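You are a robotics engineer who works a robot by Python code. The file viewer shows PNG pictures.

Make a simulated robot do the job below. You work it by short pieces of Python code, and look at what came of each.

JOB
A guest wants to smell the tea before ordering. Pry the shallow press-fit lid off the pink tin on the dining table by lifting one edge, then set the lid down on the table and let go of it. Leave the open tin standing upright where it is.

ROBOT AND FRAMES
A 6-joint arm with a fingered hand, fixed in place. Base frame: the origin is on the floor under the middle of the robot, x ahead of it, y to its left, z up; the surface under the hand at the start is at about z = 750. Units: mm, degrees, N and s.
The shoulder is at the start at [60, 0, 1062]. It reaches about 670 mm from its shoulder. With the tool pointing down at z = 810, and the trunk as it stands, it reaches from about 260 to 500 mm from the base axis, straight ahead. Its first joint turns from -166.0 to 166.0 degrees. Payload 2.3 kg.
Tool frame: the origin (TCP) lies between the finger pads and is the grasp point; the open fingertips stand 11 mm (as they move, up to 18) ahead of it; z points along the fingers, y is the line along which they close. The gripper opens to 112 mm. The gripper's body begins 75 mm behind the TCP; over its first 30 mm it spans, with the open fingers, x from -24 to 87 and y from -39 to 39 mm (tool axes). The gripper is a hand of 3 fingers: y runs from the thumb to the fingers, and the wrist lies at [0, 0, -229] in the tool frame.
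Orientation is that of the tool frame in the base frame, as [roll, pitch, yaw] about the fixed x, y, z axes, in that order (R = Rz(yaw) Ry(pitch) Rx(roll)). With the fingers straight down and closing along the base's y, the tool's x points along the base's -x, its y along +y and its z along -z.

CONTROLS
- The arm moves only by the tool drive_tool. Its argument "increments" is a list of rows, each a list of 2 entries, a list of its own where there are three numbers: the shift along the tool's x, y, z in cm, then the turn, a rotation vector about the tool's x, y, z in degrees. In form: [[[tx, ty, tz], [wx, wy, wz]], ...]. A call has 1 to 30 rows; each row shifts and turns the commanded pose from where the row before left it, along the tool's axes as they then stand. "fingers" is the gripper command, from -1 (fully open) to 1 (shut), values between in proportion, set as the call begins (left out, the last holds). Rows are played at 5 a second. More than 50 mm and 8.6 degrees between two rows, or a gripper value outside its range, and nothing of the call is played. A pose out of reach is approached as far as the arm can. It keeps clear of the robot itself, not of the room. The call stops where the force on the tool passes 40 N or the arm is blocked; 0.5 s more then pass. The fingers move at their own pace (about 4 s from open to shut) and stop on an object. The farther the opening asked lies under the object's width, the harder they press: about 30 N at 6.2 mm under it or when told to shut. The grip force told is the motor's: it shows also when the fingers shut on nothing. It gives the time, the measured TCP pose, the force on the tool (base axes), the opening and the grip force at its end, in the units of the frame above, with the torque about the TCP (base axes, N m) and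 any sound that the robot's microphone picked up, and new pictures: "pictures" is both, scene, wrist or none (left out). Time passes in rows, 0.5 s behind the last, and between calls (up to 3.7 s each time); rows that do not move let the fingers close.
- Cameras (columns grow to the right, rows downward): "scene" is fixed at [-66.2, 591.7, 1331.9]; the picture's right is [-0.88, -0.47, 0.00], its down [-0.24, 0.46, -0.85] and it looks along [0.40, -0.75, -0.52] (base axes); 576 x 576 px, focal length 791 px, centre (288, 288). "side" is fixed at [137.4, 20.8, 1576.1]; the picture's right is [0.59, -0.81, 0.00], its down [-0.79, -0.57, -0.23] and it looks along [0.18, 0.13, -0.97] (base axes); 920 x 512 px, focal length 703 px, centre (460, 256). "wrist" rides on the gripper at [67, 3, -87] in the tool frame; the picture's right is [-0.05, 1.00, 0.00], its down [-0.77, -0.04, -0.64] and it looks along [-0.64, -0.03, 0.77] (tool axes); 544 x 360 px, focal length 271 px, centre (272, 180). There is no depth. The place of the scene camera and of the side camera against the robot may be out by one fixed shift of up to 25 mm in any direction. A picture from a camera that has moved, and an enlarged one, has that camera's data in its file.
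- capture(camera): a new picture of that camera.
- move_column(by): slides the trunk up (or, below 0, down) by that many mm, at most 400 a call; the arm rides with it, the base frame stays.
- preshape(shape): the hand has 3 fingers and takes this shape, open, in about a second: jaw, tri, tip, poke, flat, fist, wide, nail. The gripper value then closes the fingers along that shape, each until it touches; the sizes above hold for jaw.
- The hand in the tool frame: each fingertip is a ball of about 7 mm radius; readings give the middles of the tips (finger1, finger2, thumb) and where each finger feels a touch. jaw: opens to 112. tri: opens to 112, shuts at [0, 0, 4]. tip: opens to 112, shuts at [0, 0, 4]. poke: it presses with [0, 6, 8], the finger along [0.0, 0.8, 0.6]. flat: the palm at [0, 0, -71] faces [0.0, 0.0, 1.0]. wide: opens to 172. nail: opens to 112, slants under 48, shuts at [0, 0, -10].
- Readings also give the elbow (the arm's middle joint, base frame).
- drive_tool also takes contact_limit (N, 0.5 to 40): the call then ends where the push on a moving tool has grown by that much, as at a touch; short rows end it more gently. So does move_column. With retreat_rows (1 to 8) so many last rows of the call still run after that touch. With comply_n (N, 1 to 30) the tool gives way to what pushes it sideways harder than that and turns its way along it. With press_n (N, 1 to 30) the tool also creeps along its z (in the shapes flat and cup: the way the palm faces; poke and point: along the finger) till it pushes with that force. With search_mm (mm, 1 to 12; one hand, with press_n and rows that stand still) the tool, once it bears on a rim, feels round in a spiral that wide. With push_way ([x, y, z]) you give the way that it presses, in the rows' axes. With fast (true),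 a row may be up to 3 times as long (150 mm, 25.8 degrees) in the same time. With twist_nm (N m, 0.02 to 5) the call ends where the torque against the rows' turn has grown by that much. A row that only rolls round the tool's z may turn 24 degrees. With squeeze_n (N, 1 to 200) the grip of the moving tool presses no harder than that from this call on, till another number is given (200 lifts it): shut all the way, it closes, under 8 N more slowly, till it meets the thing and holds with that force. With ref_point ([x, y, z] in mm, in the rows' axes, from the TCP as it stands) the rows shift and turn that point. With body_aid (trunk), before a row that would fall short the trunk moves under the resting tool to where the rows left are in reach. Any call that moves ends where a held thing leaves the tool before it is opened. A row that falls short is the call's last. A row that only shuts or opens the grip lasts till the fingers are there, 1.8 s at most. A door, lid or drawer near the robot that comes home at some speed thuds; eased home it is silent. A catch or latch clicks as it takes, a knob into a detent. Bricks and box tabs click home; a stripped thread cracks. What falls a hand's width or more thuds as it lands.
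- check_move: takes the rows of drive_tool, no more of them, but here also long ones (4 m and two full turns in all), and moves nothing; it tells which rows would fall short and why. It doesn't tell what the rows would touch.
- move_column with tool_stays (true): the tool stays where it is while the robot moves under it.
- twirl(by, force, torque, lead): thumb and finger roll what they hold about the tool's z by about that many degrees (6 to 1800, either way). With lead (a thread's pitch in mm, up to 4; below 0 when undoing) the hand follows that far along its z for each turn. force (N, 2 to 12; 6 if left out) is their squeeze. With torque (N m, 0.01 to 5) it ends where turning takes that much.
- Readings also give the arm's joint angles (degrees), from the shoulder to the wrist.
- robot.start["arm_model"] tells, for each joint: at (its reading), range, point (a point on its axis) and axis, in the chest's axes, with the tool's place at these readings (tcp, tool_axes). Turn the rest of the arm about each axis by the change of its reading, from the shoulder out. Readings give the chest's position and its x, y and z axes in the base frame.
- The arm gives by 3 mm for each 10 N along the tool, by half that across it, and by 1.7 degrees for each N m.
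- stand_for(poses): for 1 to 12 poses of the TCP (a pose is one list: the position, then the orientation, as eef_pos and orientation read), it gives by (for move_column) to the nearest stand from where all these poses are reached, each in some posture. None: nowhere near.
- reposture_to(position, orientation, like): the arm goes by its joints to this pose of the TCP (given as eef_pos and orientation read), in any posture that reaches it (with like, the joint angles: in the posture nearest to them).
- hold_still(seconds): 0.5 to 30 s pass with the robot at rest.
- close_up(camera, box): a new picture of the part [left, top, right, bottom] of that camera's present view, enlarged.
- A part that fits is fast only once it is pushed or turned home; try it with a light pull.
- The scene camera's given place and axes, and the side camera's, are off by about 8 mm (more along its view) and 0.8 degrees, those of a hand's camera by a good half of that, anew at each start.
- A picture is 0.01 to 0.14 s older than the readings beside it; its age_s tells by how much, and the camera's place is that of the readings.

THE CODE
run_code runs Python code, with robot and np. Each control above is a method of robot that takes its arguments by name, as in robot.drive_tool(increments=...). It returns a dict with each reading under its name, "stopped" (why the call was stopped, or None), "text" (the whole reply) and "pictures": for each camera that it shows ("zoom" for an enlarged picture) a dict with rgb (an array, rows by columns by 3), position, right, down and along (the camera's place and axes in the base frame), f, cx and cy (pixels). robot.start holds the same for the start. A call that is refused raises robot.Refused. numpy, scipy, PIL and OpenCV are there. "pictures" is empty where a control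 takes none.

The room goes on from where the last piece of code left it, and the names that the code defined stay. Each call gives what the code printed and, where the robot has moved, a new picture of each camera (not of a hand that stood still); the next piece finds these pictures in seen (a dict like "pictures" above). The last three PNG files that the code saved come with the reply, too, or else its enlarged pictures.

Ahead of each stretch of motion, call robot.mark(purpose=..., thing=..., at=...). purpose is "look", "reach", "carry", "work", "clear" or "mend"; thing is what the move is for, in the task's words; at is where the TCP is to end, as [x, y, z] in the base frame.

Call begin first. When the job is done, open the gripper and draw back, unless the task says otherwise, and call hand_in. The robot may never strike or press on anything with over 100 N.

Request:
begin()

```text
The code runs in /workdir/runs/start0.
time_s: 0.0
eef_pos: [277.5, 273.7, 1024.7]
orientation: [-179.9, 0.0, 180.0]
force: [0.6, -0.3, 0.3]
moment: [0.01, 0.0, 0.0]
opening: 112.0
grasp_force: 0.1
shape: jaw
fingertips: [[9.8, 62.6, 4.5], [-10.1, 61.7, 4.6], [-0.2, -62.5, 3.6]]
joint angles: [-51.0, 28.6, 0.0, 68.1, -30.9, 100.2, -69.9]
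elbow: [146.2, 105.8, 1245.2]
trunk travel left (down, up): [-417.0, 173.0]
chest position: [-1.1, 1.8, 1060.8]
chest axes: [[1.0, -0.0002, 0.0006], [0.0002, 1.0, -0.002], [-0.0006, 0.002, 1.0]]
at 0 s; pictures: scene, wrist, side
```

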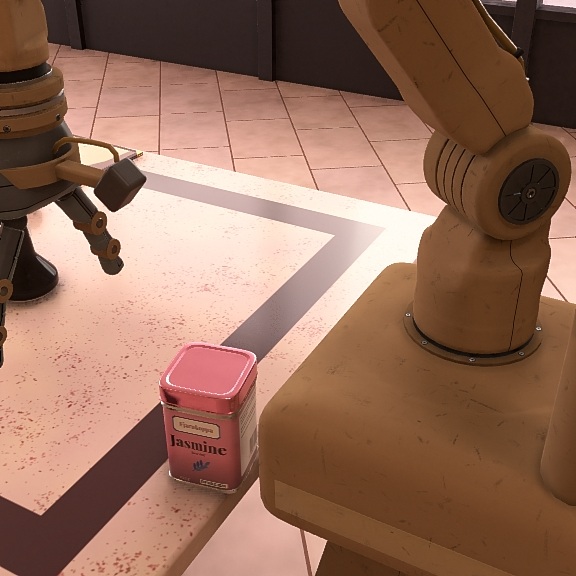

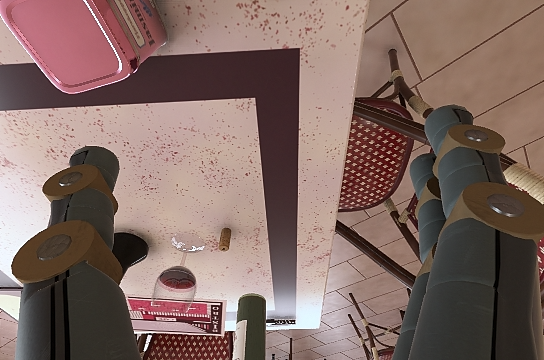

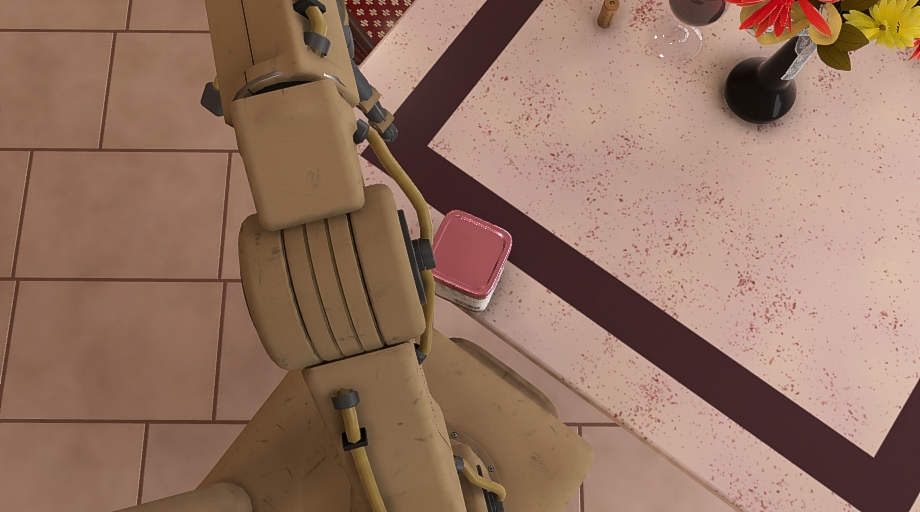

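```python
import json
s=robot.start
for k,v in s.items():
    if k not in('pictures',): print(k, v)
for c,p in s['pictures'].items():
    print(c,{k:v for k,v in p.items() if k!='rgb'})
a=robot.close_up(camera='scene',box=[130,325,300,505])
b=robot.close_up(camera='side',box=[410,195,540,325])
c=robot.close_up(camera='wrist',box=[0,0,180,120])
for r in(a,b,c): print({k:(v if k!='rgb' else v.shape) for k,v in r['pictures']['zoom'].items()})
```

```text
stopped None
text time_s: 0.0
eef_pos: [277.5, 273.7, 1024.7]
orientation: [-179.9, 0.0, 180.0]
force: [0.6, -0.3, 0.3]
moment: [0.01, 0.0, 0.0]
opening: 112.0
grasp_force: 0.1
shape: jaw
fingertips: [[9.8, 62.6, 4.5], [-10.1, 61.7, 4.6], [-0.2, -62.5, 3.6]]
joint angles: [-51.0, 28.6, 0.0, 68.1, -30.9, 100.2, -69.9]
elbow: [146.2, 105.8, 1245.2]
trunk travel left (down, up): [-417.0, 173.0]
chest position: [-1.1, 1.8, 1060.8]
chest axes: [[1.0, -0.0002, 0.0006], [0.0002, 1.0, -0.002], [-0.0006, 0.002, 1.0]]
time_s 0.0
eef_pos [277.5, 273.7, 1024.7]
orientation [-179.9, 0.0, 180.0]
force [0.6, -0.3, 0.3]
moment [0.01, 0.0, 0.0]
opening 112.0
grasp_force 0.1
shape jaw
fingertips [[9.8, 62.6, 4.5], [-10.1, 61.7, 4.6], [-0.2, -62.5, 3.6]]
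joint angles [-51.0, 28.6, 0.0, 68.1, -30.9, 100.2, -69.9]
elbow [146.2, 105.8, 1245.2]
trunk travel left (down, up) [-417.0, 173.0]
chest position [-1.1, 1.8, 1060.8]
chest axes [[1.0, -0.0002, 0.0006], [0.0002, 1.0, -0.002], [-0.0006, 0.002, 1.0]]
arm_model {'at': [-50.97, 28.56, 0.0, 68.13, -30.85, 100.2, -69.91], 'range': [[-164.0, 164.0], [-84.0, 118.0], [0.0, 0.0], [2.0, 147.0], [-164.0, 164.0], [-164.0, 164.0], [-172.0, 172.0]], 'point': [[60.6, -1.8, -141.2], [60.7, -2.1, 0.1], [81.4, 23.2, 60.4], [146.3, 102.9, 186.8], [190.8, 157.8, 208.8], [280.6, 268.6, 192.3], [280.5, 268.8, 122.3]], 'axis': [[-0.0006, 0.002, -1.0], [-0.7768, 0.6297, 0.0018], [0.0, 0.0, 0.0], [-0.7768, 0.6297, 0.0018], [0.6254, 0.7718, -0.1154], [-0.2976, 0.8148, -0.4975], [-0.0005, 0.0031, -1.0]], 'slides': [False, False, False, False, False, False, False], 'tcp': [280.5, 269.3, -36.5], 'tool_axes': [[-1.0, 0.0002, 0.0005], [0.0002, 1.0, 0.0031], [-0.0005, 0.0031, -1.0]]}
scene {'position': array([ -66.2,  591.7, 1331.9]), 'right': array([-0.8832, -0.4689,  0.    ]), 'down': array([-0.2446,  0.4607, -0.8532]), 'along': array([ 0.4001, -0.7536, -0.5216]), 'f': 791.3, 'cx': 288.0, 'cy': 288.0, 'age_s': 0.034}
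wrist {'position': array([ 211.9,  276.4, 1112.9]), 'right': array([ 0.0463,  0.9989, -0.0014]), 'down': array([ 0.7706, -0.0348,  0.6365]), 'along': array([ 0.6357, -0.0305, -0.7713]), 'f': 270.9, 'cx': 272.0, 'cy': 180.0, 'age_s': 0.026}
side {'position': array([ 137.4,   20.8, 1576.1]), 'right': array([ 0.5886, -0.8085,  0.    ]), 'down': array([-0.7872, -0.5731, -0.2278]), 'along': array([ 0.1842,  0.1341, -0.9737]), 'f': 703.4, 'cx': 460.0, 'cy': 256.0, 'age_s': 0.033}
{'position': array([ -66.2,  591.7, 1331.9]), 'right': array([-0.8832, -0.4689,  0.    ]), 'down': array([-0.2446,  0.4607, -0.8532]), 'along': array([ 0.4001, -0.7536, -0.5216]), 'f': 2532.1, 'cx': 521.6, 'cy': -118.4, 'age_s': 0.034, 'rgb': (576, 576, 3)}
{'position': array([ 137.4,   20.8, 1576.1]), 'right': array([ 0.5886, -0.8085,  0.    ]), 'down': array([-0.7872, -0.5731, -0.2278]), 'along': array([ 0.1842,  0.1341, -0.9737]), 'f': 2770.1, 'cx': 400.9, 'cy': 240.2, 'age_s': 0.033, 'rgb': (512, 920, 3)}
{'position': array([ 211.9,  276.4, 1112.9]), 'right': array([ 0.0463,  0.9989, -0.0014]), 'down': array([ 0.7706, -0.0348,  0.6365]), 'along': array([ 0.6357, -0.0305, -0.7713]), 'f': 812.6, 'cx': 816.0, 'cy': 540.0, 'age_s': 0.026, 'rgb': (360, 544, 3)}
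at 0 s; pictures: 002_zoom.png, 003_zoom.png, 004_zoom.png
```

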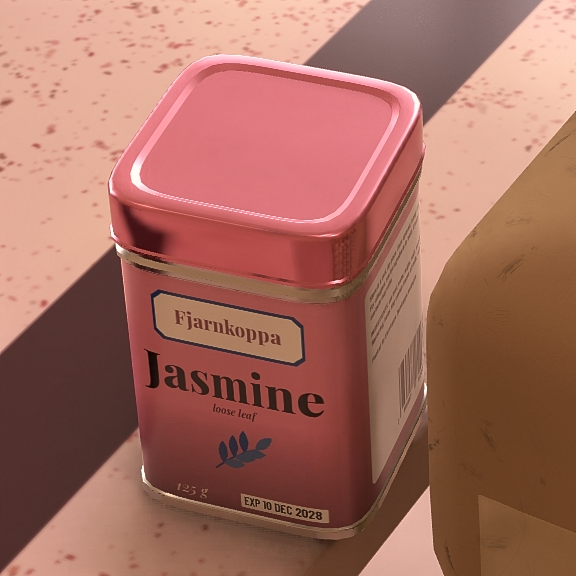

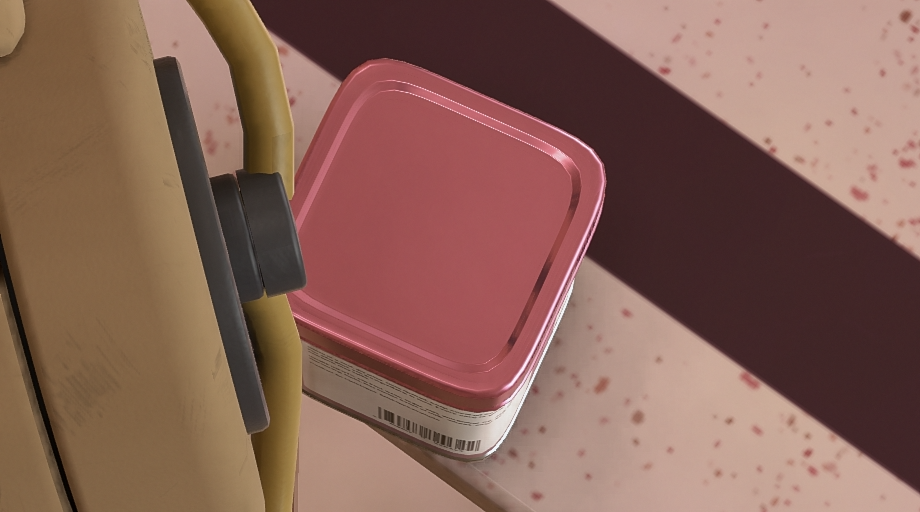

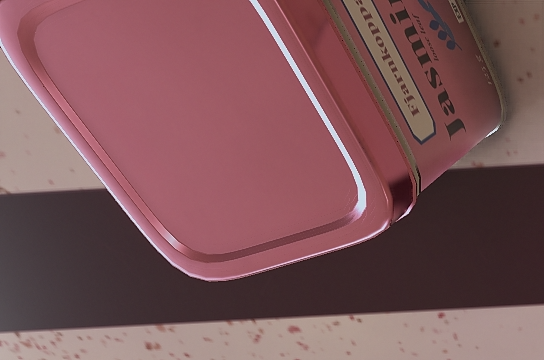

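```python
from PIL import Image, ImageDraw
from scipy.spatial.transform import Rotation as Rot
Z={'scene':a['pictures']['zoom'],'side':b['pictures']['zoom'],'wrist':c['pictures']['zoom']}
def ray(p,u,v):
    d=p['along']+p['right']*(u-p['cx'])/p['f']+p['down']*(v-p['cy'])/p['f']
    return np.array(p['position'],float),d/np.linalg.norm(d)
def onz(p,u,v,z):
    o,d=ray(p,u,v); return o+d*(z-o[2])/d[2]
def proj(p,X):
    X=np.atleast_2d(X)-p['position']
    z=X@p['along']
    return np.stack([p['cx']+p['f']*(X@p['right'])/z,p['cy']+p['f']*(X@p['down'])/z],1)
def tri(obs):
    A=np.zeros((3,3));B=np.zeros(3)
    for p,u,v in obs:
        o,d=ray(p,u,v);M=np.eye(3)-np.outer(d,d);A+=M;B+=M@o
    X=np.linalg.solve(A,B)
    return X,[np.linalg.norm(np.cross(X-ray(p,u,v)[0],ray(p,u,v)[1])) for p,u,v in obs]
np.set_printoptions(precision=2,suppress=True)
print(tri([(Z['scene'],138,188),(Z['side'],384,89),(Z['wrist'],356,208)]))
print(tri([(Z['scene'],210,72),(Z['side'],564,171),(Z['wrist'],198,252)]))
print(tri([(Z['scene'],389,106),(Z['side'],489,362)]))
print(onz(Z['side'],485,460,750),onz(Z['scene'],352,535,750),onz(Z['scene'],146,496,750),onz(Z['wrist'],500,125,750))
a2=robot.close_up(camera='scene',box=[155,335,265,445])
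a3=robot.close_up(camera='scene',box=[155,400,265,510])
c2=robot.close_up(camera='wrist',box=[80,0,200,90])
```

```text
(array([289.76, 144.49, 884.53]), [np.float64(4.041278554064617), np.float64(8.39817623862047), np.float64(12.121964461090512)])
(array([299.23,  94.02, 887.18]), [np.float64(5.296357564794422), np.float64(7.870572217796585), np.float64(12.702440251102633)])
(array([253.31,  78.21, 885.95]), [np.float64(2.3245767583901853), np.float64(2.324576758390061)])
[253.69  74.18 750.  ] [244.56 118.41 750.  ] [310.56 134.68 750.  ] [286.13 143.54 750.  ]
at 0 s; pictures: 005_zoom.png, 006_zoom.png, 007_zoom.png
```

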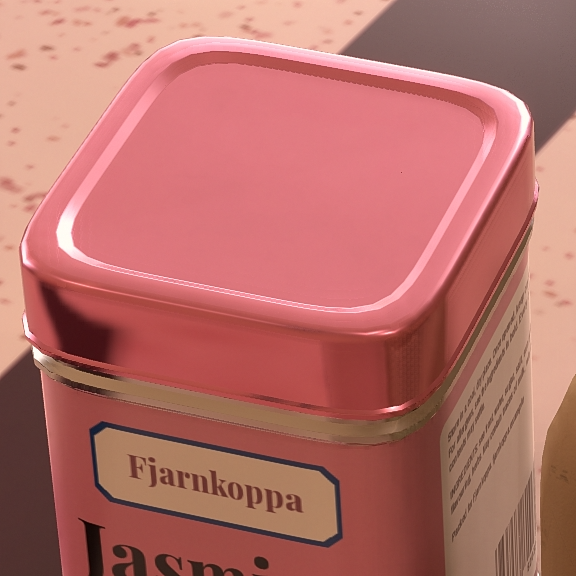

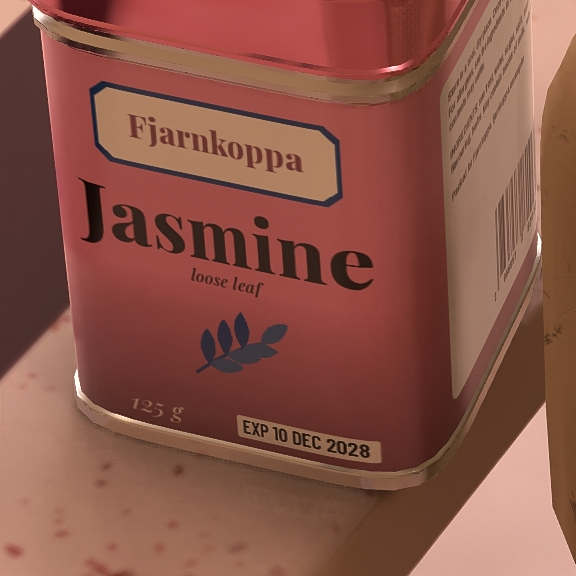

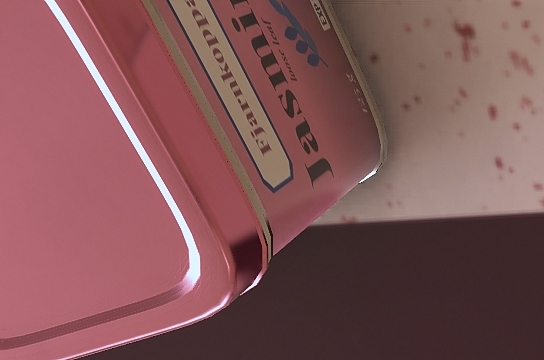

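```python
P0=robot.start['pictures']
def zoom(cam,u,v,half):
    r=robot.close_up(camera=cam,box=[u-half,v-half,u+half,v+half]); return r['pictures']['zoom']
zs=[zoom('scene',48,515,48),zoom('scene',355,235,48),zoom('side',428,146,43),zoom('side',875,457,43),zoom('wrist',275,75,45),zoom('wrist',205,240,40),zoom('side',640,45,45)]
def sheet(ps,name,cols=2):
    W=max(p['rgb'].shape[1] for p in ps);H=max(p['rgb'].shape[0] for p in ps)
    rows=(len(ps)+cols-1)//cols
    im=Image.new('RGB',(W*cols,H*rows))
    for i,p in enumerate(ps): im.paste(Image.fromarray(p['rgb']),((i%cols)*W,(i//cols)*H))
    im.save(name)
sheet(zs[:2],'s1.png');sheet([zs[2],zs[3],zs[6]],'s2.png',1);sheet(zs[4:6],'s3.png')
print(onz(P0['scene'],42,515,750),onz(P0['side'],428,146,750),onz(P0['wrist'],255,97,750))
print(onz(P0['scene'],335,235,750),onz(P0['side'],875,457,750))
print('chest',onz(P0['side'],450,340,920),onz(P0['side'],590,440,920))
print('edge',onz(P0['side'],610,420,750),onz(P0['side'],740,511,750))
```

```text
[392.8  230.52 750.  ] [384.44 250.21 750.  ] [360.89 245.41 750.  ]
[ 389.87 -426.02  750.  ] [ 381.16 -382.13  750.  ]
chest [191.04  71.38 920.  ] [192.68 -84.12 920.  ]
edge [ 238.92 -117.52  750.  ] [ 241.51 -288.51  750.  ]
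at 0 s; pictures: s1.png, s2.png, s3.png
```

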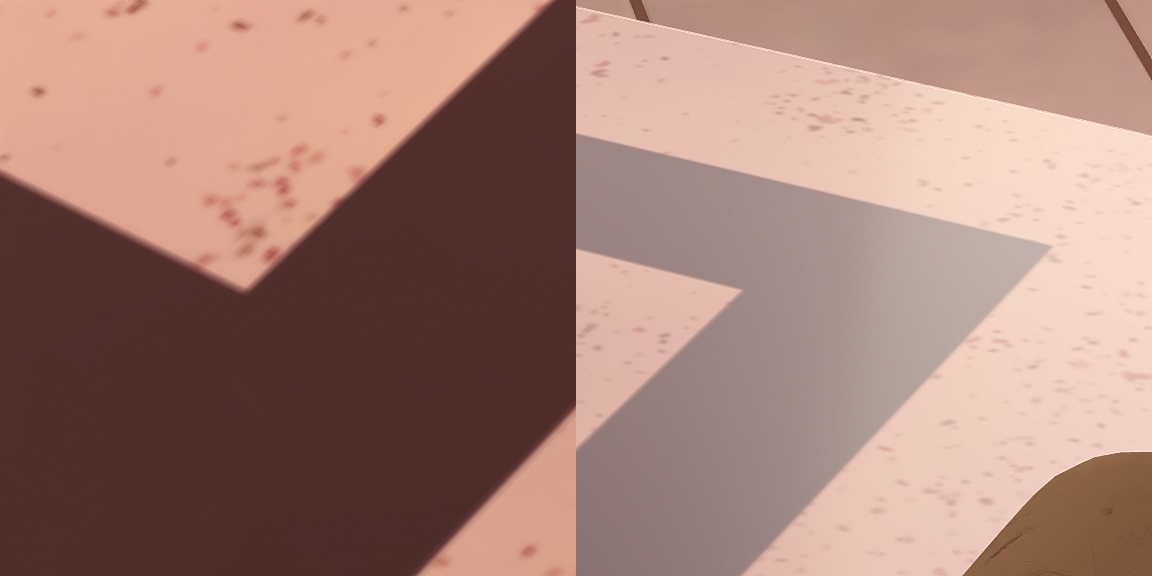

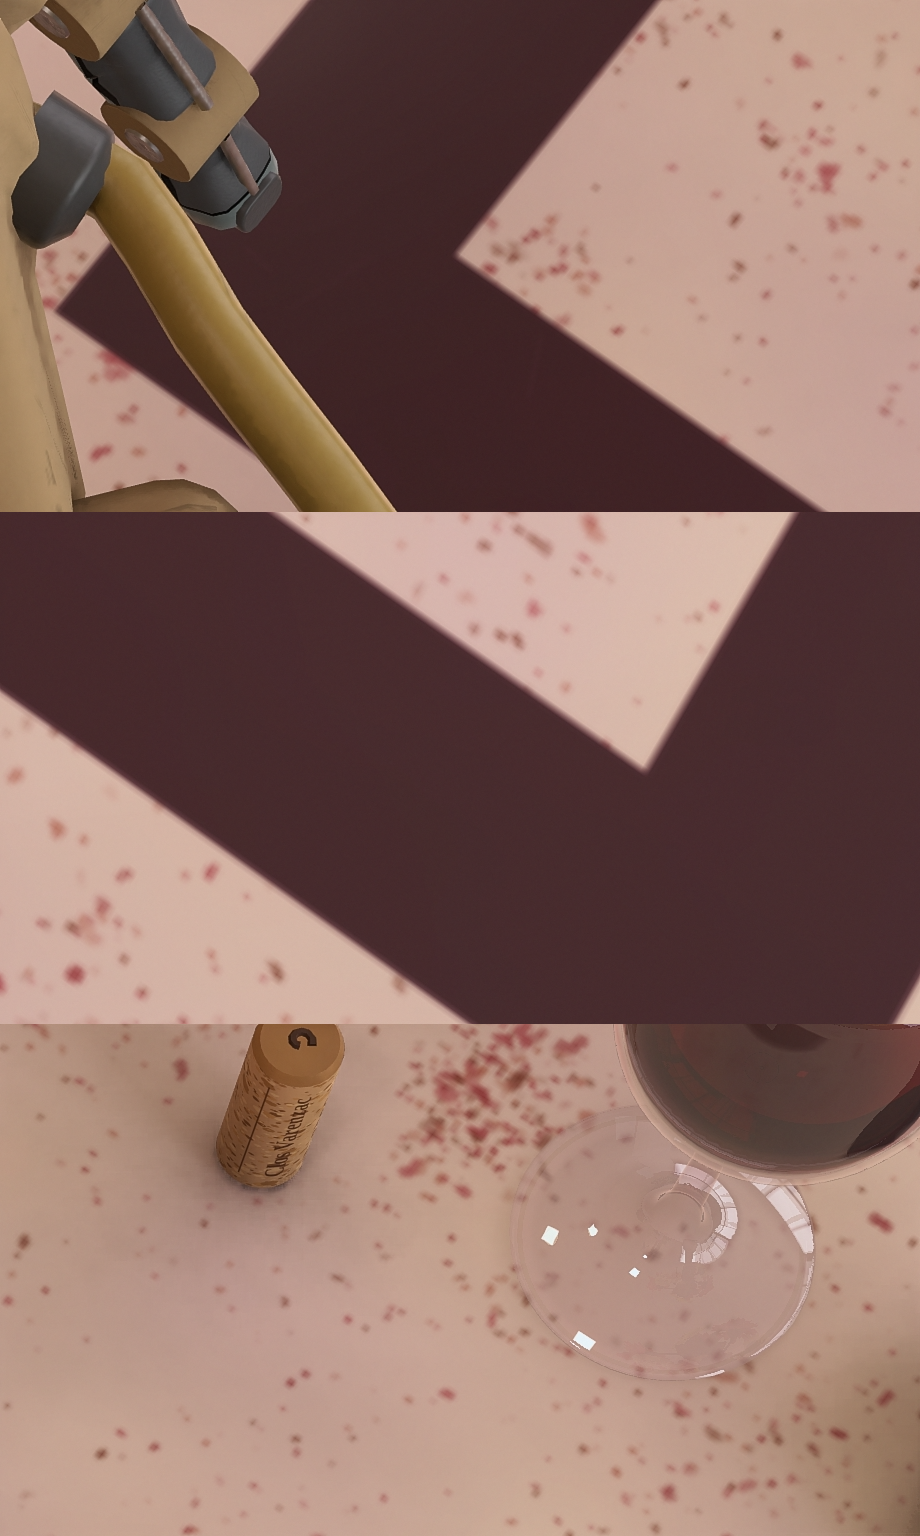

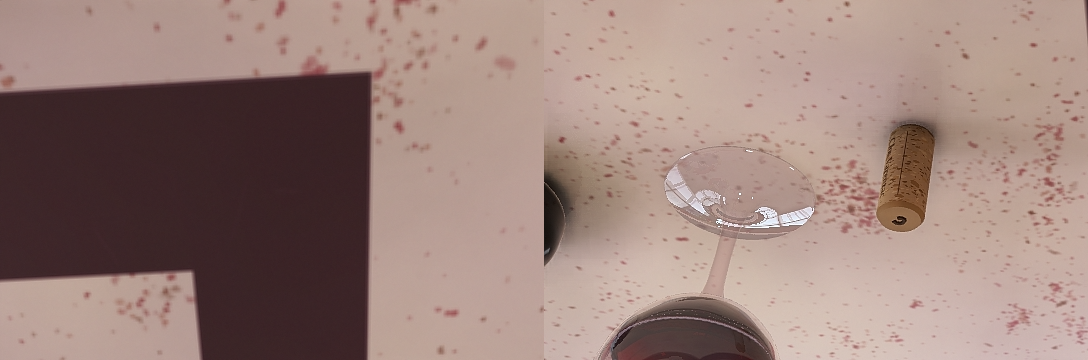

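```python
from scipy.optimize import least_squares
def Rtool(o): return Rot.from_euler('xyz',o,degrees=True).as_matrix()
pts={
'A':[('scene',zs[0],246,293),('side',zs[2],456,255),('wrist',zs[4],193,270)],
'B':[('side',zs[2],56,312),('wrist',zs[4],371,72)],
'C':[('scene',zs[1],167,290),('side',zs[3],646,260)],
'cork':[('side',zs[6],302,15),('wrist',zs[5],355,218)],
't1':[('scene',Z['scene'],138,188),('side',Z['side'],384,89),('wrist',Z['wrist'],356,208)],
't2':[('scene',Z['scene'],210,72),('side',Z['side'],564,171),('wrist',Z['wrist'],198,252)],
't3':[('scene',Z['scene'],389,106),('side',Z['side'],489,362)],
'thumb':[('side',zs[2],232,195),('scene',P0['scene'],112,264),('wrist',P0['wrist'],95,163)],
}
names=list(pts)
thumb=np.array(s['eef_pos'])+Rtool(s['orientation'])@np.array(s['fingertips'][2])
def corr(p,t,w):
    R=Rot.from_rotvec(np.radians(w)).as_matrix()
    q=dict(p);q['position']=p['position']+t
    for k in('right','down','along'): q[k]=R@p[k]
    return q
def unpack(x):
    sh=x[:3]
    C={'scene':(sh+x[3:6],x[6:9]),'side':(sh+x[9:12],x[12:15]),'wrist':(x[15:18],x[18:21])}
    return C,x[21],x[22:].reshape(-1,3)
def res(x):
    C,zt,X=unpack(x);r=[x[:3]/12,x[3:6]/6,x[6:9]/.5,x[9:12]/6,x[12:15]/.5,x[15:18]/3,x[18:21]/.3,[(zt-750)/5]]
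    for n,Xi in zip(names,X):
        for cam,p,u,v in pts[n]:
            sc=p['f']/P0[cam]['f']*(0.4 if n in 'ABC' else 3 if n=='thumb' else 1)
            r.append((proj(corr(p,*C[cam]),Xi)[0]-[u,v])/sc)
        if n in 'ABC': r.append([(Xi[2]-zt)/.2])
        if n=='thumb': r.append((Xi-thumb)/1)
    return np.concatenate(r)
x0=np.r_[np.zeros(21),750,np.concatenate([tri([o[1:] for o in pts[n]])[0] for n in names])]
f=least_squares(res,x0);C,zt,X=unpack(f.x)
print(f.cost,C,zt);print(dict(zip(names,X)))
t4=onz(corr(Z['scene'],*C['scene']),335,213,X[4][2]);print(t4)
print('centre',(X[4]+X[6])/2,(X[5]+t4)/2)
sc_=corr(P0['side'],*C['side'])
print('edge',onz(sc_,610,420,zt),onz(sc_,740,511,zt),'chest',onz(sc_,450,340,920),onz(sc_,590,440,920))
```

```text
12.89989605450187 {'scene': (array([-11.71,   3.26, -11.54]), array([0.3 , 0.38, 0.45])), 'side': (array([-11.29,   1.7 ,   0.2 ]), array([0.05, 0.38, 0.33])), 'wrist': (array([ 5.02,  6.5 , -4.53]), array([ 0.22, -0.17, -0.15]))} 753.2458640510519
{'A': array([364.7 , 253.6 , 753.25]), 'B': array([305.21, 313.21, 753.24]), 'C': array([ 363.92, -375.4 ,  753.25]), 'cork': array([639.07, 170.59, 795.82]), 't1': array([285.59, 148.79, 866.99]), 't2': array([295.31,  97.73, 870.05]), 't3': array([241.97,  83.51, 867.5 ]), 'thumb': array([ 277.21,  210.46, 1021.62])}
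[229.79 132.72 866.99]
centre [263.78 116.15 867.25] [262.55 115.22 868.52]
edge [ 222.56 -113.94  753.25] [ 226.1  -284.07  753.25] chest [175.15  73.9  920.  ] [177.67 -81.54 920.  ]
at 0 s; pictures: none, as the robot has not moved
```

```python
def rsq(cx,cy,yaw,w,r,z,n=8,w2=None):
    w2=w2 or w
    P=[]
    for k,(sx,sy) in enumerate([(1,1),(-1,1),(-1,-1),(1,-1)]):
        for t in np.linspace(0,np.pi/2,n)+k*np.pi/2:
            P.append([sx*(w/2-r)+r*np.cos(t),sy*(w2/2-r)+r*np.sin(t),0])
    P=np.array(P+[P[0]])@Rot.from_euler('z',yaw,degrees=True).as_matrix().T
    return P+[cx,cy,z]
def overlay(p,curves,col='cyan'):
    im=Image.fromarray(p['rgb']).copy();d=ImageDraw.Draw(im)
    for cv in curves: d.line([tuple(q) for q in proj(p,cv)],fill=col,width=1)
    return {'rgb':np.array(im)}
cv=[rsq(263,115,15,75,13,z) for z in(868,850,753)]
sheet([overlay(corr(Z[k],*C[k]),cv) for k in Z],'o.png',2)
def rows_to(p0,R0,p1,R1,n,ease=True,via=None):
    ts=np.linspace(0,1,n+1)
    if ease: ts=0.5*ts+0.5*(3*ts**2-2*ts**3)
    rv=Rot.from_matrix(R0.T@R1).as_rotvec();rows=[];pp,Rp=np.array(p0,float),R0
    for t in ts[1:]:
        p=(1-t)*np.array(p0)+t*np.array(p1) if via is None else (1-t)**2*np.array(p0)+2*t*(1-t)*np.array(via)+t*t*np.array(p1)
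        R=R0@Rot.from_rotvec(rv*t).as_matrix()
        rows.append([(Rp.T@(p-pp)/10).tolist(),np.degrees(Rot.from_matrix(Rp.T@R).as_rotvec()).tolist()]);pp,Rp=p,R
    return rows
p0=np.array(s['eef_pos']);R0=Rtool(s['orientation'])
Rg=Rtool([180,0,195])
r1=rows_to(p0,R0,[263,115,925],Rg,8)
r2=rows_to([263,115,925],Rg,[263,115,866],Rg,3)
for sg in(1,-1):
    print(robot.check_move(increments=r1+r2+[[[0,0,-.2],[sg*5,0,0]]]*4)['text'])
print(robot.stand_for(poses=[[263,115,925,180,0,195],[263,115,866,180,0,195],[263,115,875,165,0,195],[370,200,770,180,0,195],[380,130,770,180,0,195]])['text'])
```

```text
every row is in reach
fingertips at the last pose, as now bent (base frame): [[241.0, 167.0, 848.0], [260.0, 172.0, 848.0], [281.0, 56.0, 892.0]]
every row is in reach
fingertips at the last pose, as now bent (base frame): [[240.0, 168.0, 890.0], [260.0, 173.0, 890.0], [281.0, 57.0, 848.0]]
by: 0.0
at 0 s; pictures: scene, wrist, side, o.png
```

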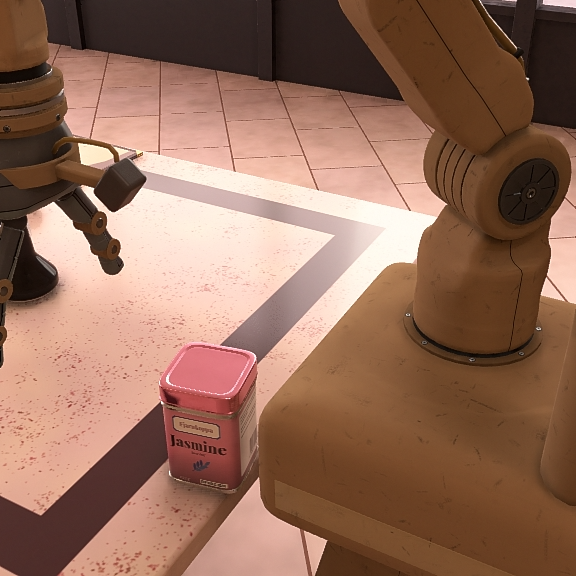

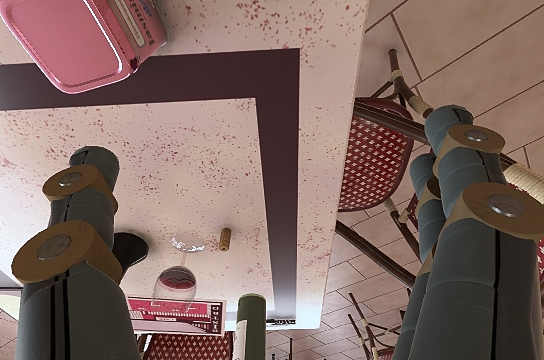

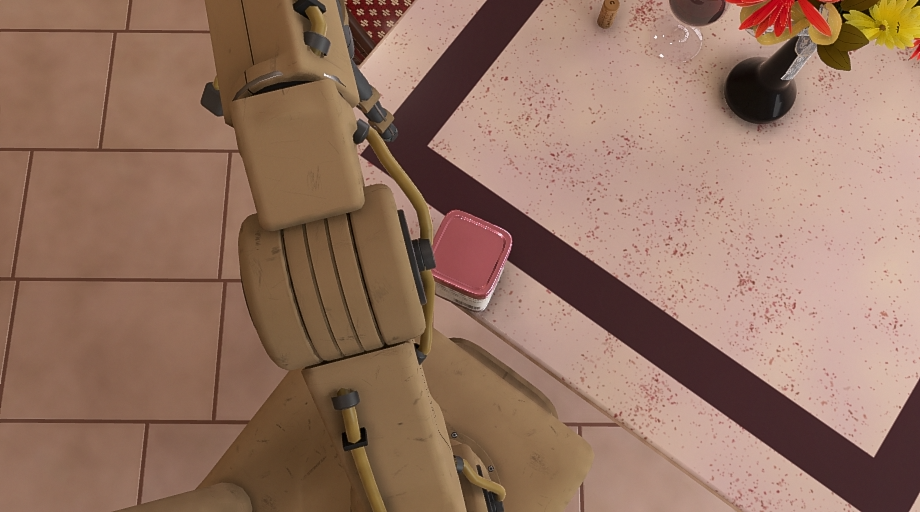

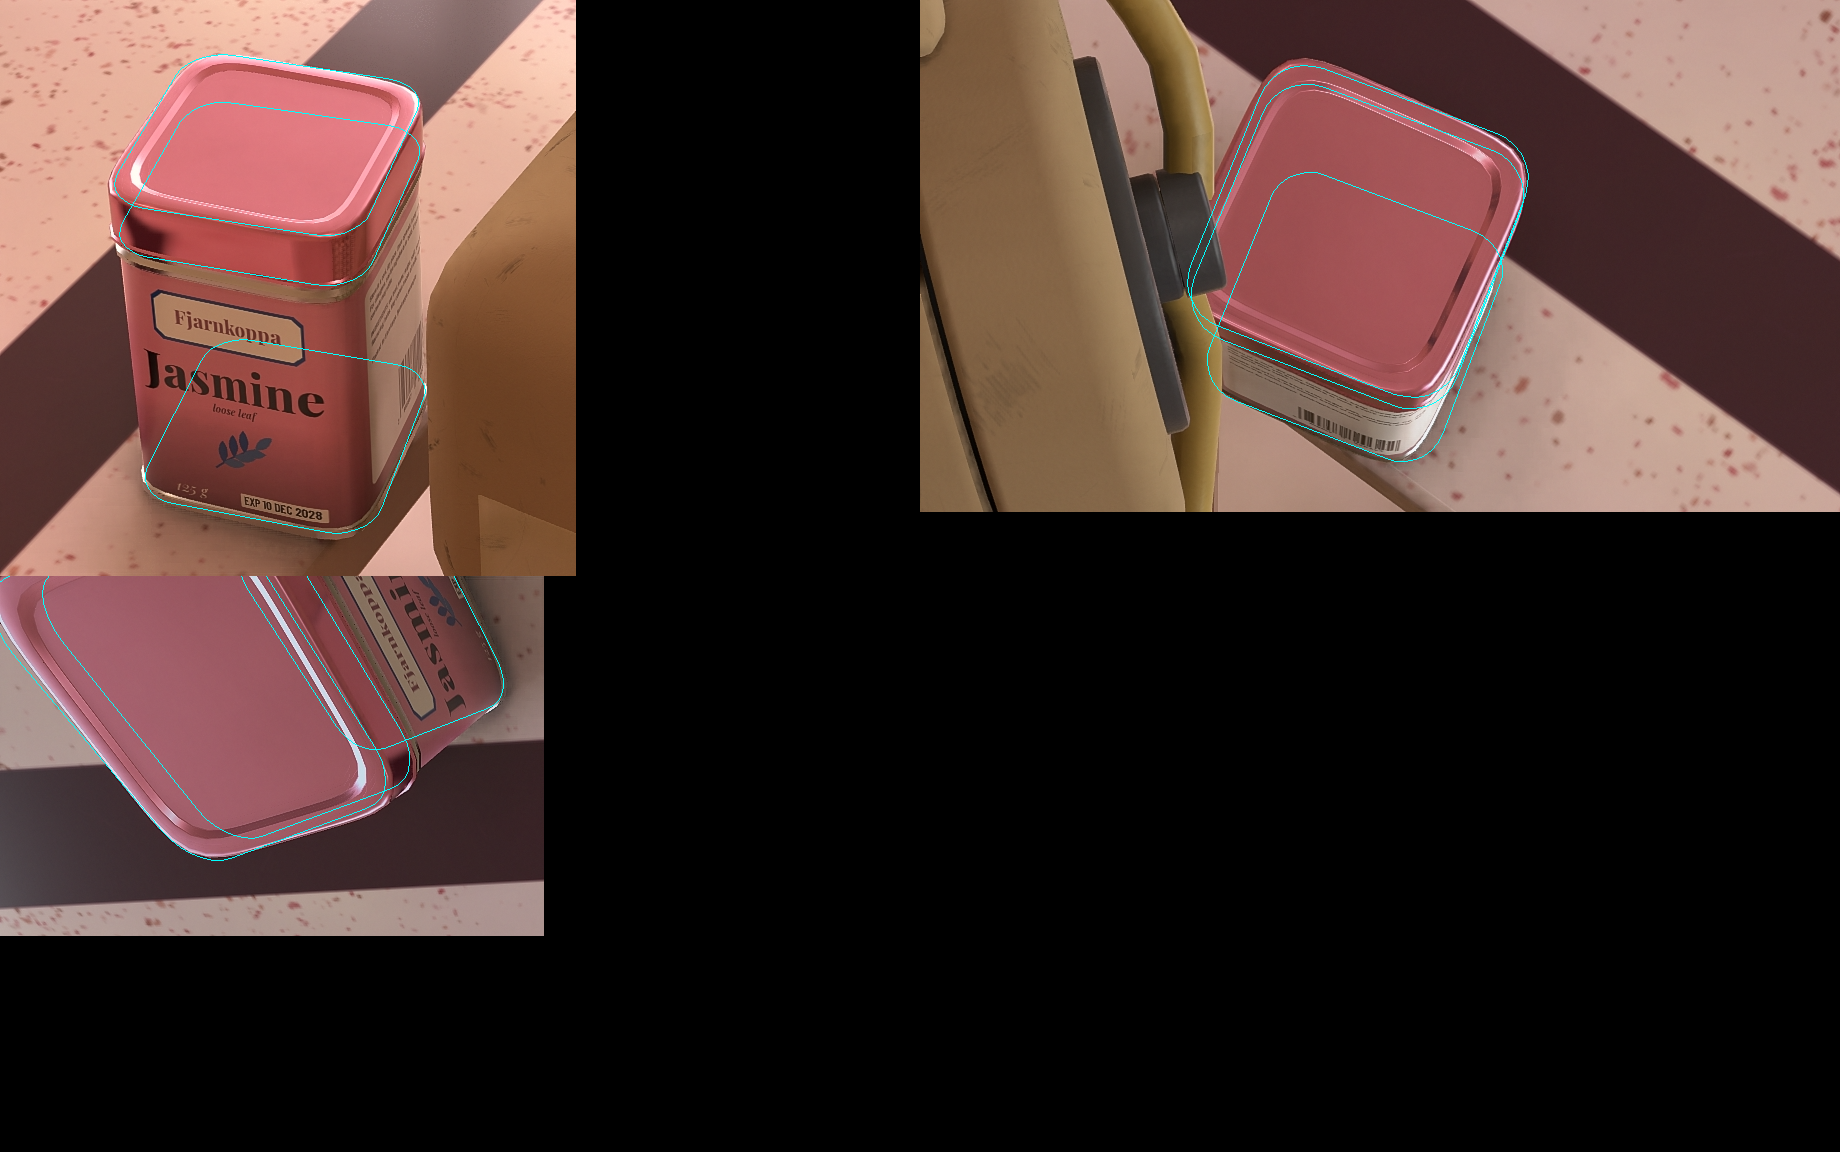

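```python
Rg=Rtool([180,0,194]);pg=np.array([264,115,912.])
robot.mark(purpose='reach',thing='lid of the pink tin',at=pg.tolist())
r=robot.drive_tool(increments=rows_to(p0,R0,pg,Rg,12,via=[266,130,1000]),fingers=-0.72,pictures='both')
print(r['text']);cur=(pg,Rg);S1=r
```

```text
time_s: 3.4
eef_pos: [266.9, 114.0, 912.4]
orientation: [179.8, 0.2, -166.1]
force: [0.3, 0.0, -0.1]
moment: [0.01, 0.04, 0.01]
opening: 94.1
grasp_force: 0.1
shape: jaw
fingertips: [[10.7, 54.7, 4.2], [-9.7, 53.7, 4.1], [-0.7, -55.9, 2.7]]
joint angles: [-28.1, 11.3, 0.0, 128.1, -11.9, 46.9, -88.3]
elbow: [125.1, 35.4, 1281.0]
joints allow a turn about the tool's z of: [260.0, -80.0]
trunk travel left (down, up): [-417.0, 173.0]
chest position: [-1.1, 1.3, 1060.8]
chest axes: [[1.0, 0.0, 0.0007], [0.0, 1.0, -0.0015], [-0.0007, 0.0015, 1.0]]
at 3 s; pictures: scene, wrist, side
```

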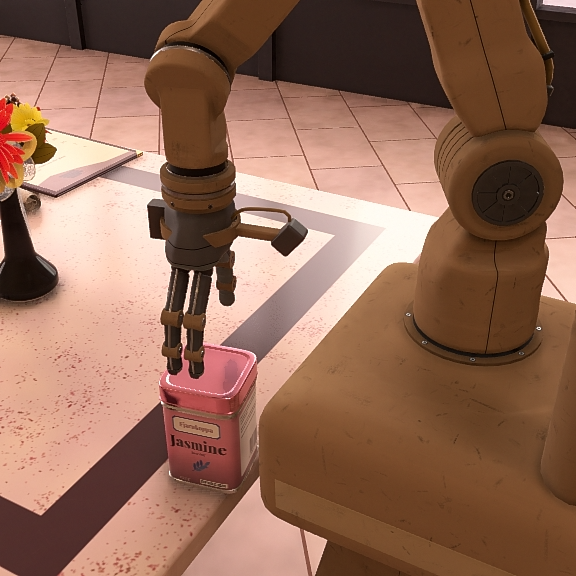

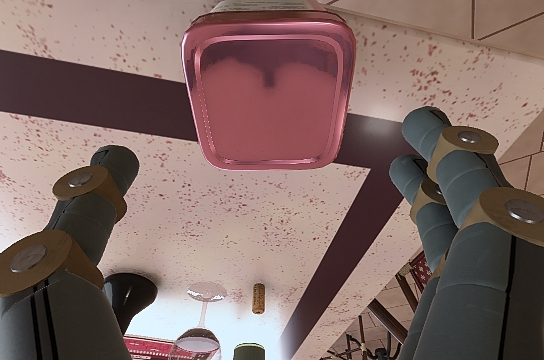

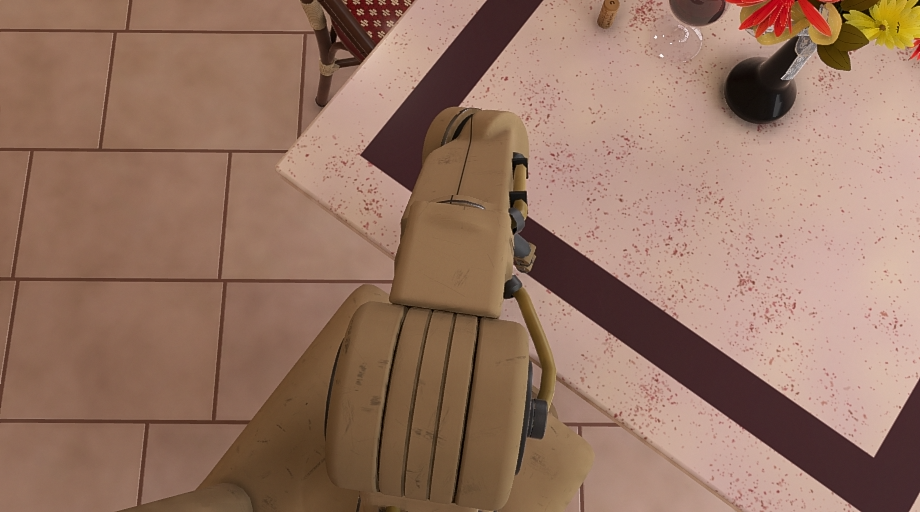

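```python
P1=dict(seen)
rr=robot.capture(camera='wrist');print(rr['text']);S1b=rr
print({k:v for k,v in P1['wrist'].items() if k!='rgb'})
w1=robot.close_up(camera='wrist',box=[136,0,408,180])['pictures']['zoom']
w2=robot.close_up(camera='wrist',box=[340,95,490,195])['pictures']['zoom']
w3=robot.close_up(camera='wrist',box=[50,120,200,220])['pictures']['zoom']
w4=robot.close_up(camera='wrist',box=[200,260,320,340])['pictures']['zoom']
sc1=robot.close_up(camera='scene',box=[130,265,290,425])['pictures']['zoom']
def up(p,k=2):
    q=dict(p);im=Image.fromarray(p['rgb']);q['rgb']=np.array(im.resize((im.width*k,im.height*k),Image.LANCZOS));q['f']=p['f']*k;q['cx']=p['cx']*k;q['cy']=p['cy']*k;return q
w1u=up(w1)
Image.fromarray(w1u['rgb']).save('a.png');sheet([w2,w3,w4],'b.png');Image.fromarray(sc1['rgb']).save('c.png')
```

```text
taken
{'position': array([201.9, 100.6, 998.9]), 'right': array([-0.2 ,  0.98,  0.01]), 'down': array([0.75, 0.15, 0.64]), 'along': array([ 0.63,  0.13, -0.77]), 'f': 270.9, 'cx': 272.0, 'cy': 180.0, 'age_s': 0.048}
at 3 s; pictures: a.png, b.png, c.png
```

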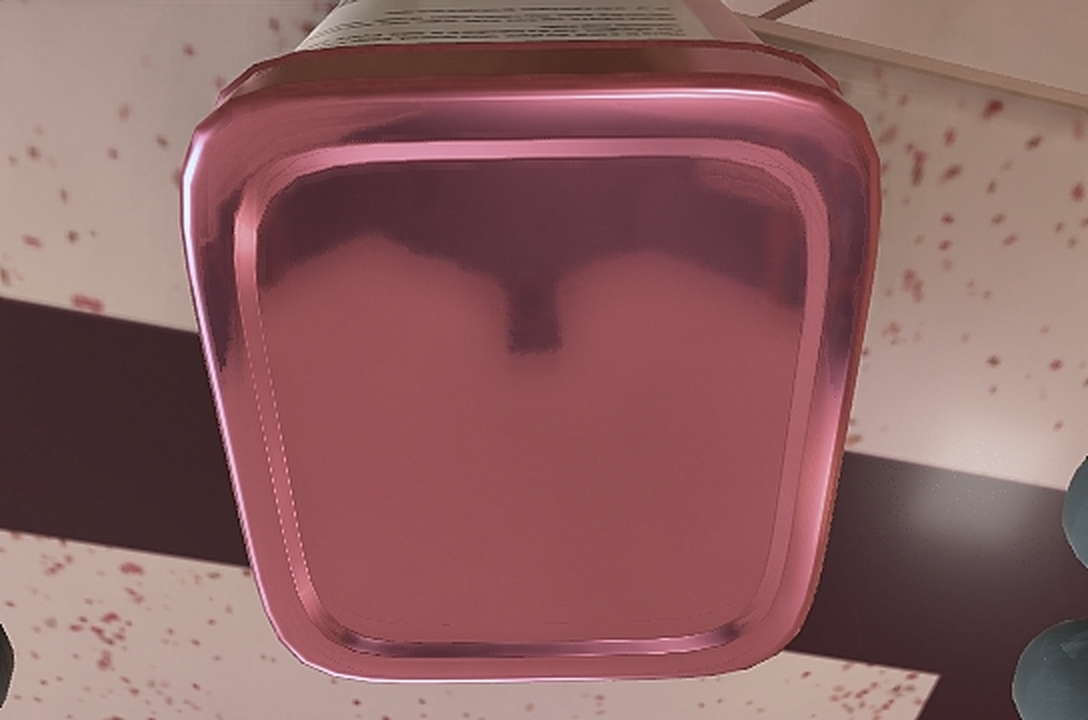

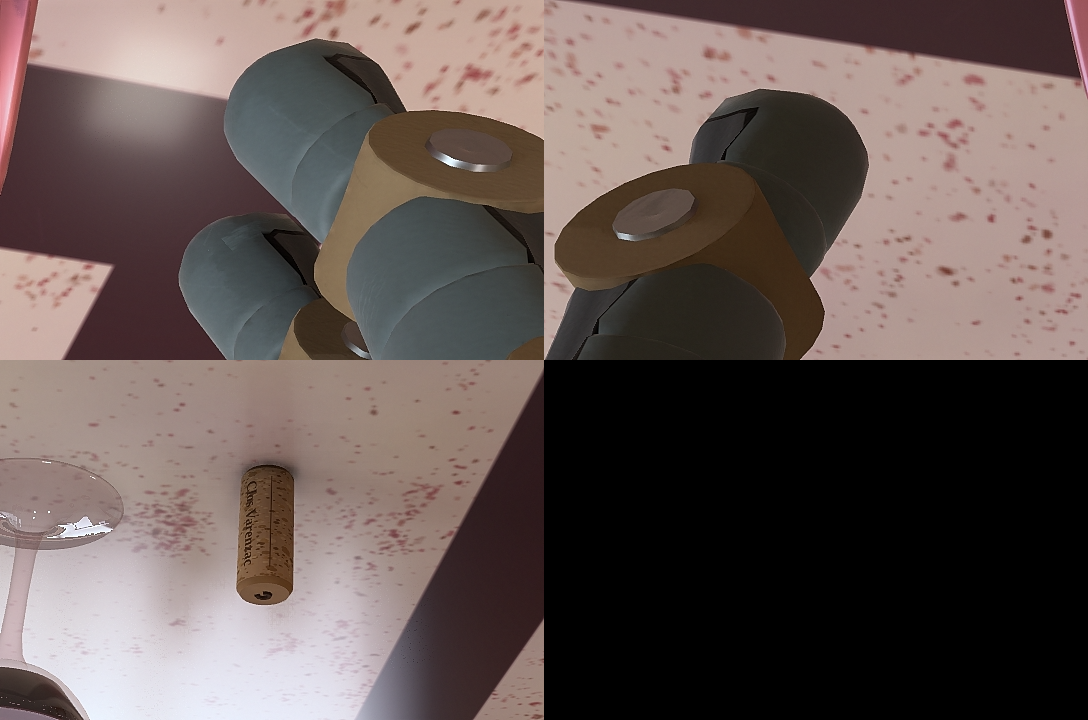

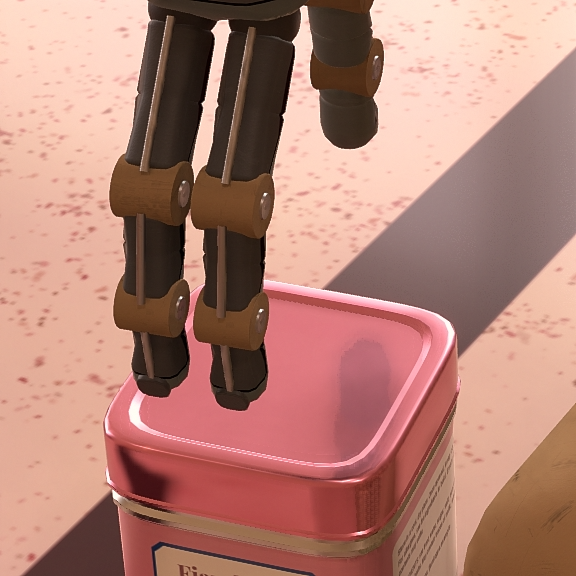

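```python
R1=Rtool(S1['orientation']);tips1=np.array(S1['eef_pos'])+np.array(S1['fingertips'])@R1.T
pts={
'A':[('scene',zs[0],246,293),('side',zs[2],456,255),('w0',zs[4],193,270),('w1',w2,114,265)],
'B':[('side',zs[2],56,312),('w0',zs[4],371,72)],
'C':[('scene',zs[1],167,290),('side',zs[3],646,260)],
'cork':[('side',zs[6],302,15),('w0',zs[5],355,218),('w1',w4,263,235)],
}
known=[(thumb,'side',zs[2],232,195),(thumb,'scene',P0['scene'],112,264),
(tips1[0],'w1',w2,305,115),(tips1[1],'w1',w2,250,280),(tips1[2],'w1',w3,235,165),
(tips1[0],'scene',sc1,239,378),(tips1[1],'scene',sc1,161,365),(tips1[2],'scene',sc1,349,122)]
# outline of lid top (silhouette), recess floor edge, lid bottom bead
sil={'w1':(w1u,[(182,200),(200,335),(247,567),(270,647),(305,672),(400,683),(650,678),(740,670),(785,648),(810,610),(845,452),(880,180)]),
'w0':(Z['wrist'],[(50,118),(104,187),(160,252),(195,277),(230,280),(300,261),(370,238)]),
'side':(Z['side'],[(320,128),(345,80),(385,58),(450,79),(540,119),(585,143),(605,185)]),
'scene':(a2['pictures']['zoom'],[(60,175),(120,92),(160,48),(215,36),(340,55),(470,76),(520,98)])}
rec={'w1':(w1u,[(400,162),(650,156),(258,240),(275,400),(300,560),(450,640),(650,638),(806,240),(790,420),(770,570)]),
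'side':(Z['side'],[(420,99),(520,144),(540,270),(340,130)]),
'scene':(a2['pictures']['zoom'],[(150,274),(280,297),(110,165),(300,70)])}
bead={'w1':(w1u,[(350,47),(500,44),(680,40)]),'scene':(a2['pictures']['zoom'],[(100,368),(200,390),(330,418)])}
names=list(pts)
def cams(x):
    sh=x[:3]
    return {'scene':(sh+x[3:6],x[6:9]),'side':(sh+x[9:12],x[12:15]),'w0':(R0@x[15:18]+x[22:25],R0@x[18:21]+x[25:28]),'w1':(R1@x[15:18],R1@x[18:21])}
def sd(P,cx,cy,yaw,w,r):
    q=Rot.from_euler('z',-yaw,degrees=True).apply(P-[cx,cy,0])[:2];q=np.abs(q)-(w/2-r)
    return np.linalg.norm(np.maximum(q,0))+min(max(q),0)-r
def res(x):
    C=cams(x);zt=x[21];cx,cy,yaw,w,rad,top,wr,sk=x[28:36];X=x[36:].reshape(-1,3)
    r=[x[:3]/12,x[3:6]/6,x[6:9]/.5,x[9:12]/6,x[12:15]/.5,x[15:18]/3.5,x[18:21]/.3,[(zt-750)/5],x[22:25]/1,x[25:28]/.15]
    for n,Xi in zip(names,X):
        for cam,p,u,v in pts[n]:
            f0=270.9 if cam[0]=='w' else P0[cam]['f']
            r.append((proj(corr(p,*C[cam]),Xi)[0]-[u,v])/(p['f']/f0*.5))
        if n in 'ABC': r.append([(Xi[2]-zt)/.2])
    for Xk,cam,p,u,v in known:
        q=corr(p,*C[cam]);r.append((proj(q,Xk)[0]-[u,v])/p['f']*((Xk-q['position'])@q['along'])/1.2)
    for D,ww,rr_,z in((sil,w,rad,top-1.5),(rec,wr,rad-3,top-1.5),(bead,w+1.5,rad+.7,top-sk)):
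        for cam,(p,L) in D.items():
            q=corr(p,*C[cam]);r.append([sd(onz(q,u,v,z),cx,cy,yaw,ww,rr_)/.6 for u,v in L])
    return np.concatenate(r)
x0=np.r_[np.zeros(21),750,np.zeros(6),264,115,14,75,13,868,58,17,np.concatenate([tri([o[1:] for o in pts[n]])[0] for n in names])]
f=least_squares(res,x0);xf=f.x;C=cams(xf)
sg=np.sqrt(np.diag(np.linalg.inv(f.jac.T@f.jac)))
print(f.cost,C,xf[21],sg[21]);print(xf[28:36],sg[28:36])
cx,cy,yaw,w,rad,top,wr,sk=xf[28:36];zt=xf[21]
cv=[rsq(cx,cy,yaw,w,rad,z) for z in(top-1.5,top-sk,zt)]+[t+7*np.array([[np.cos(a_),np.sin(a_),0] for a_ in np.linspace(0,6.3,20)]) for t in tips1]
sheet([overlay(corr(up(P1['wrist']),*C['w1']),cv),overlay(corr(sc1,*C['scene']),cv)],'o.png',2)
```

```text
38.92018210159035 {'scene': (array([ -7.44,  -1.  , -20.65]), array([0.04, 0.15, 0.58])), 'side': (array([-9.37,  5.9 , -4.13]), array([-0.39,  0.14,  0.52])), 'w0': (array([ 8.31,  2.33, -8.14]), array([ 0.37, -0.34,  0.02])), 'w1': (array([ 7.2 ,  3.78, -8.  ]), array([ 0.38, -0.15, -0.02]))} 752.8516053089978 1.6217647546505147
[266.05 115.83  11.99  75.86  14.87 869.51  61.37  18.11] [0.64 0.6  0.41 0.55 0.7  0.82 0.46 0.49]
at 3 s; pictures: none, as the robot has not moved
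```

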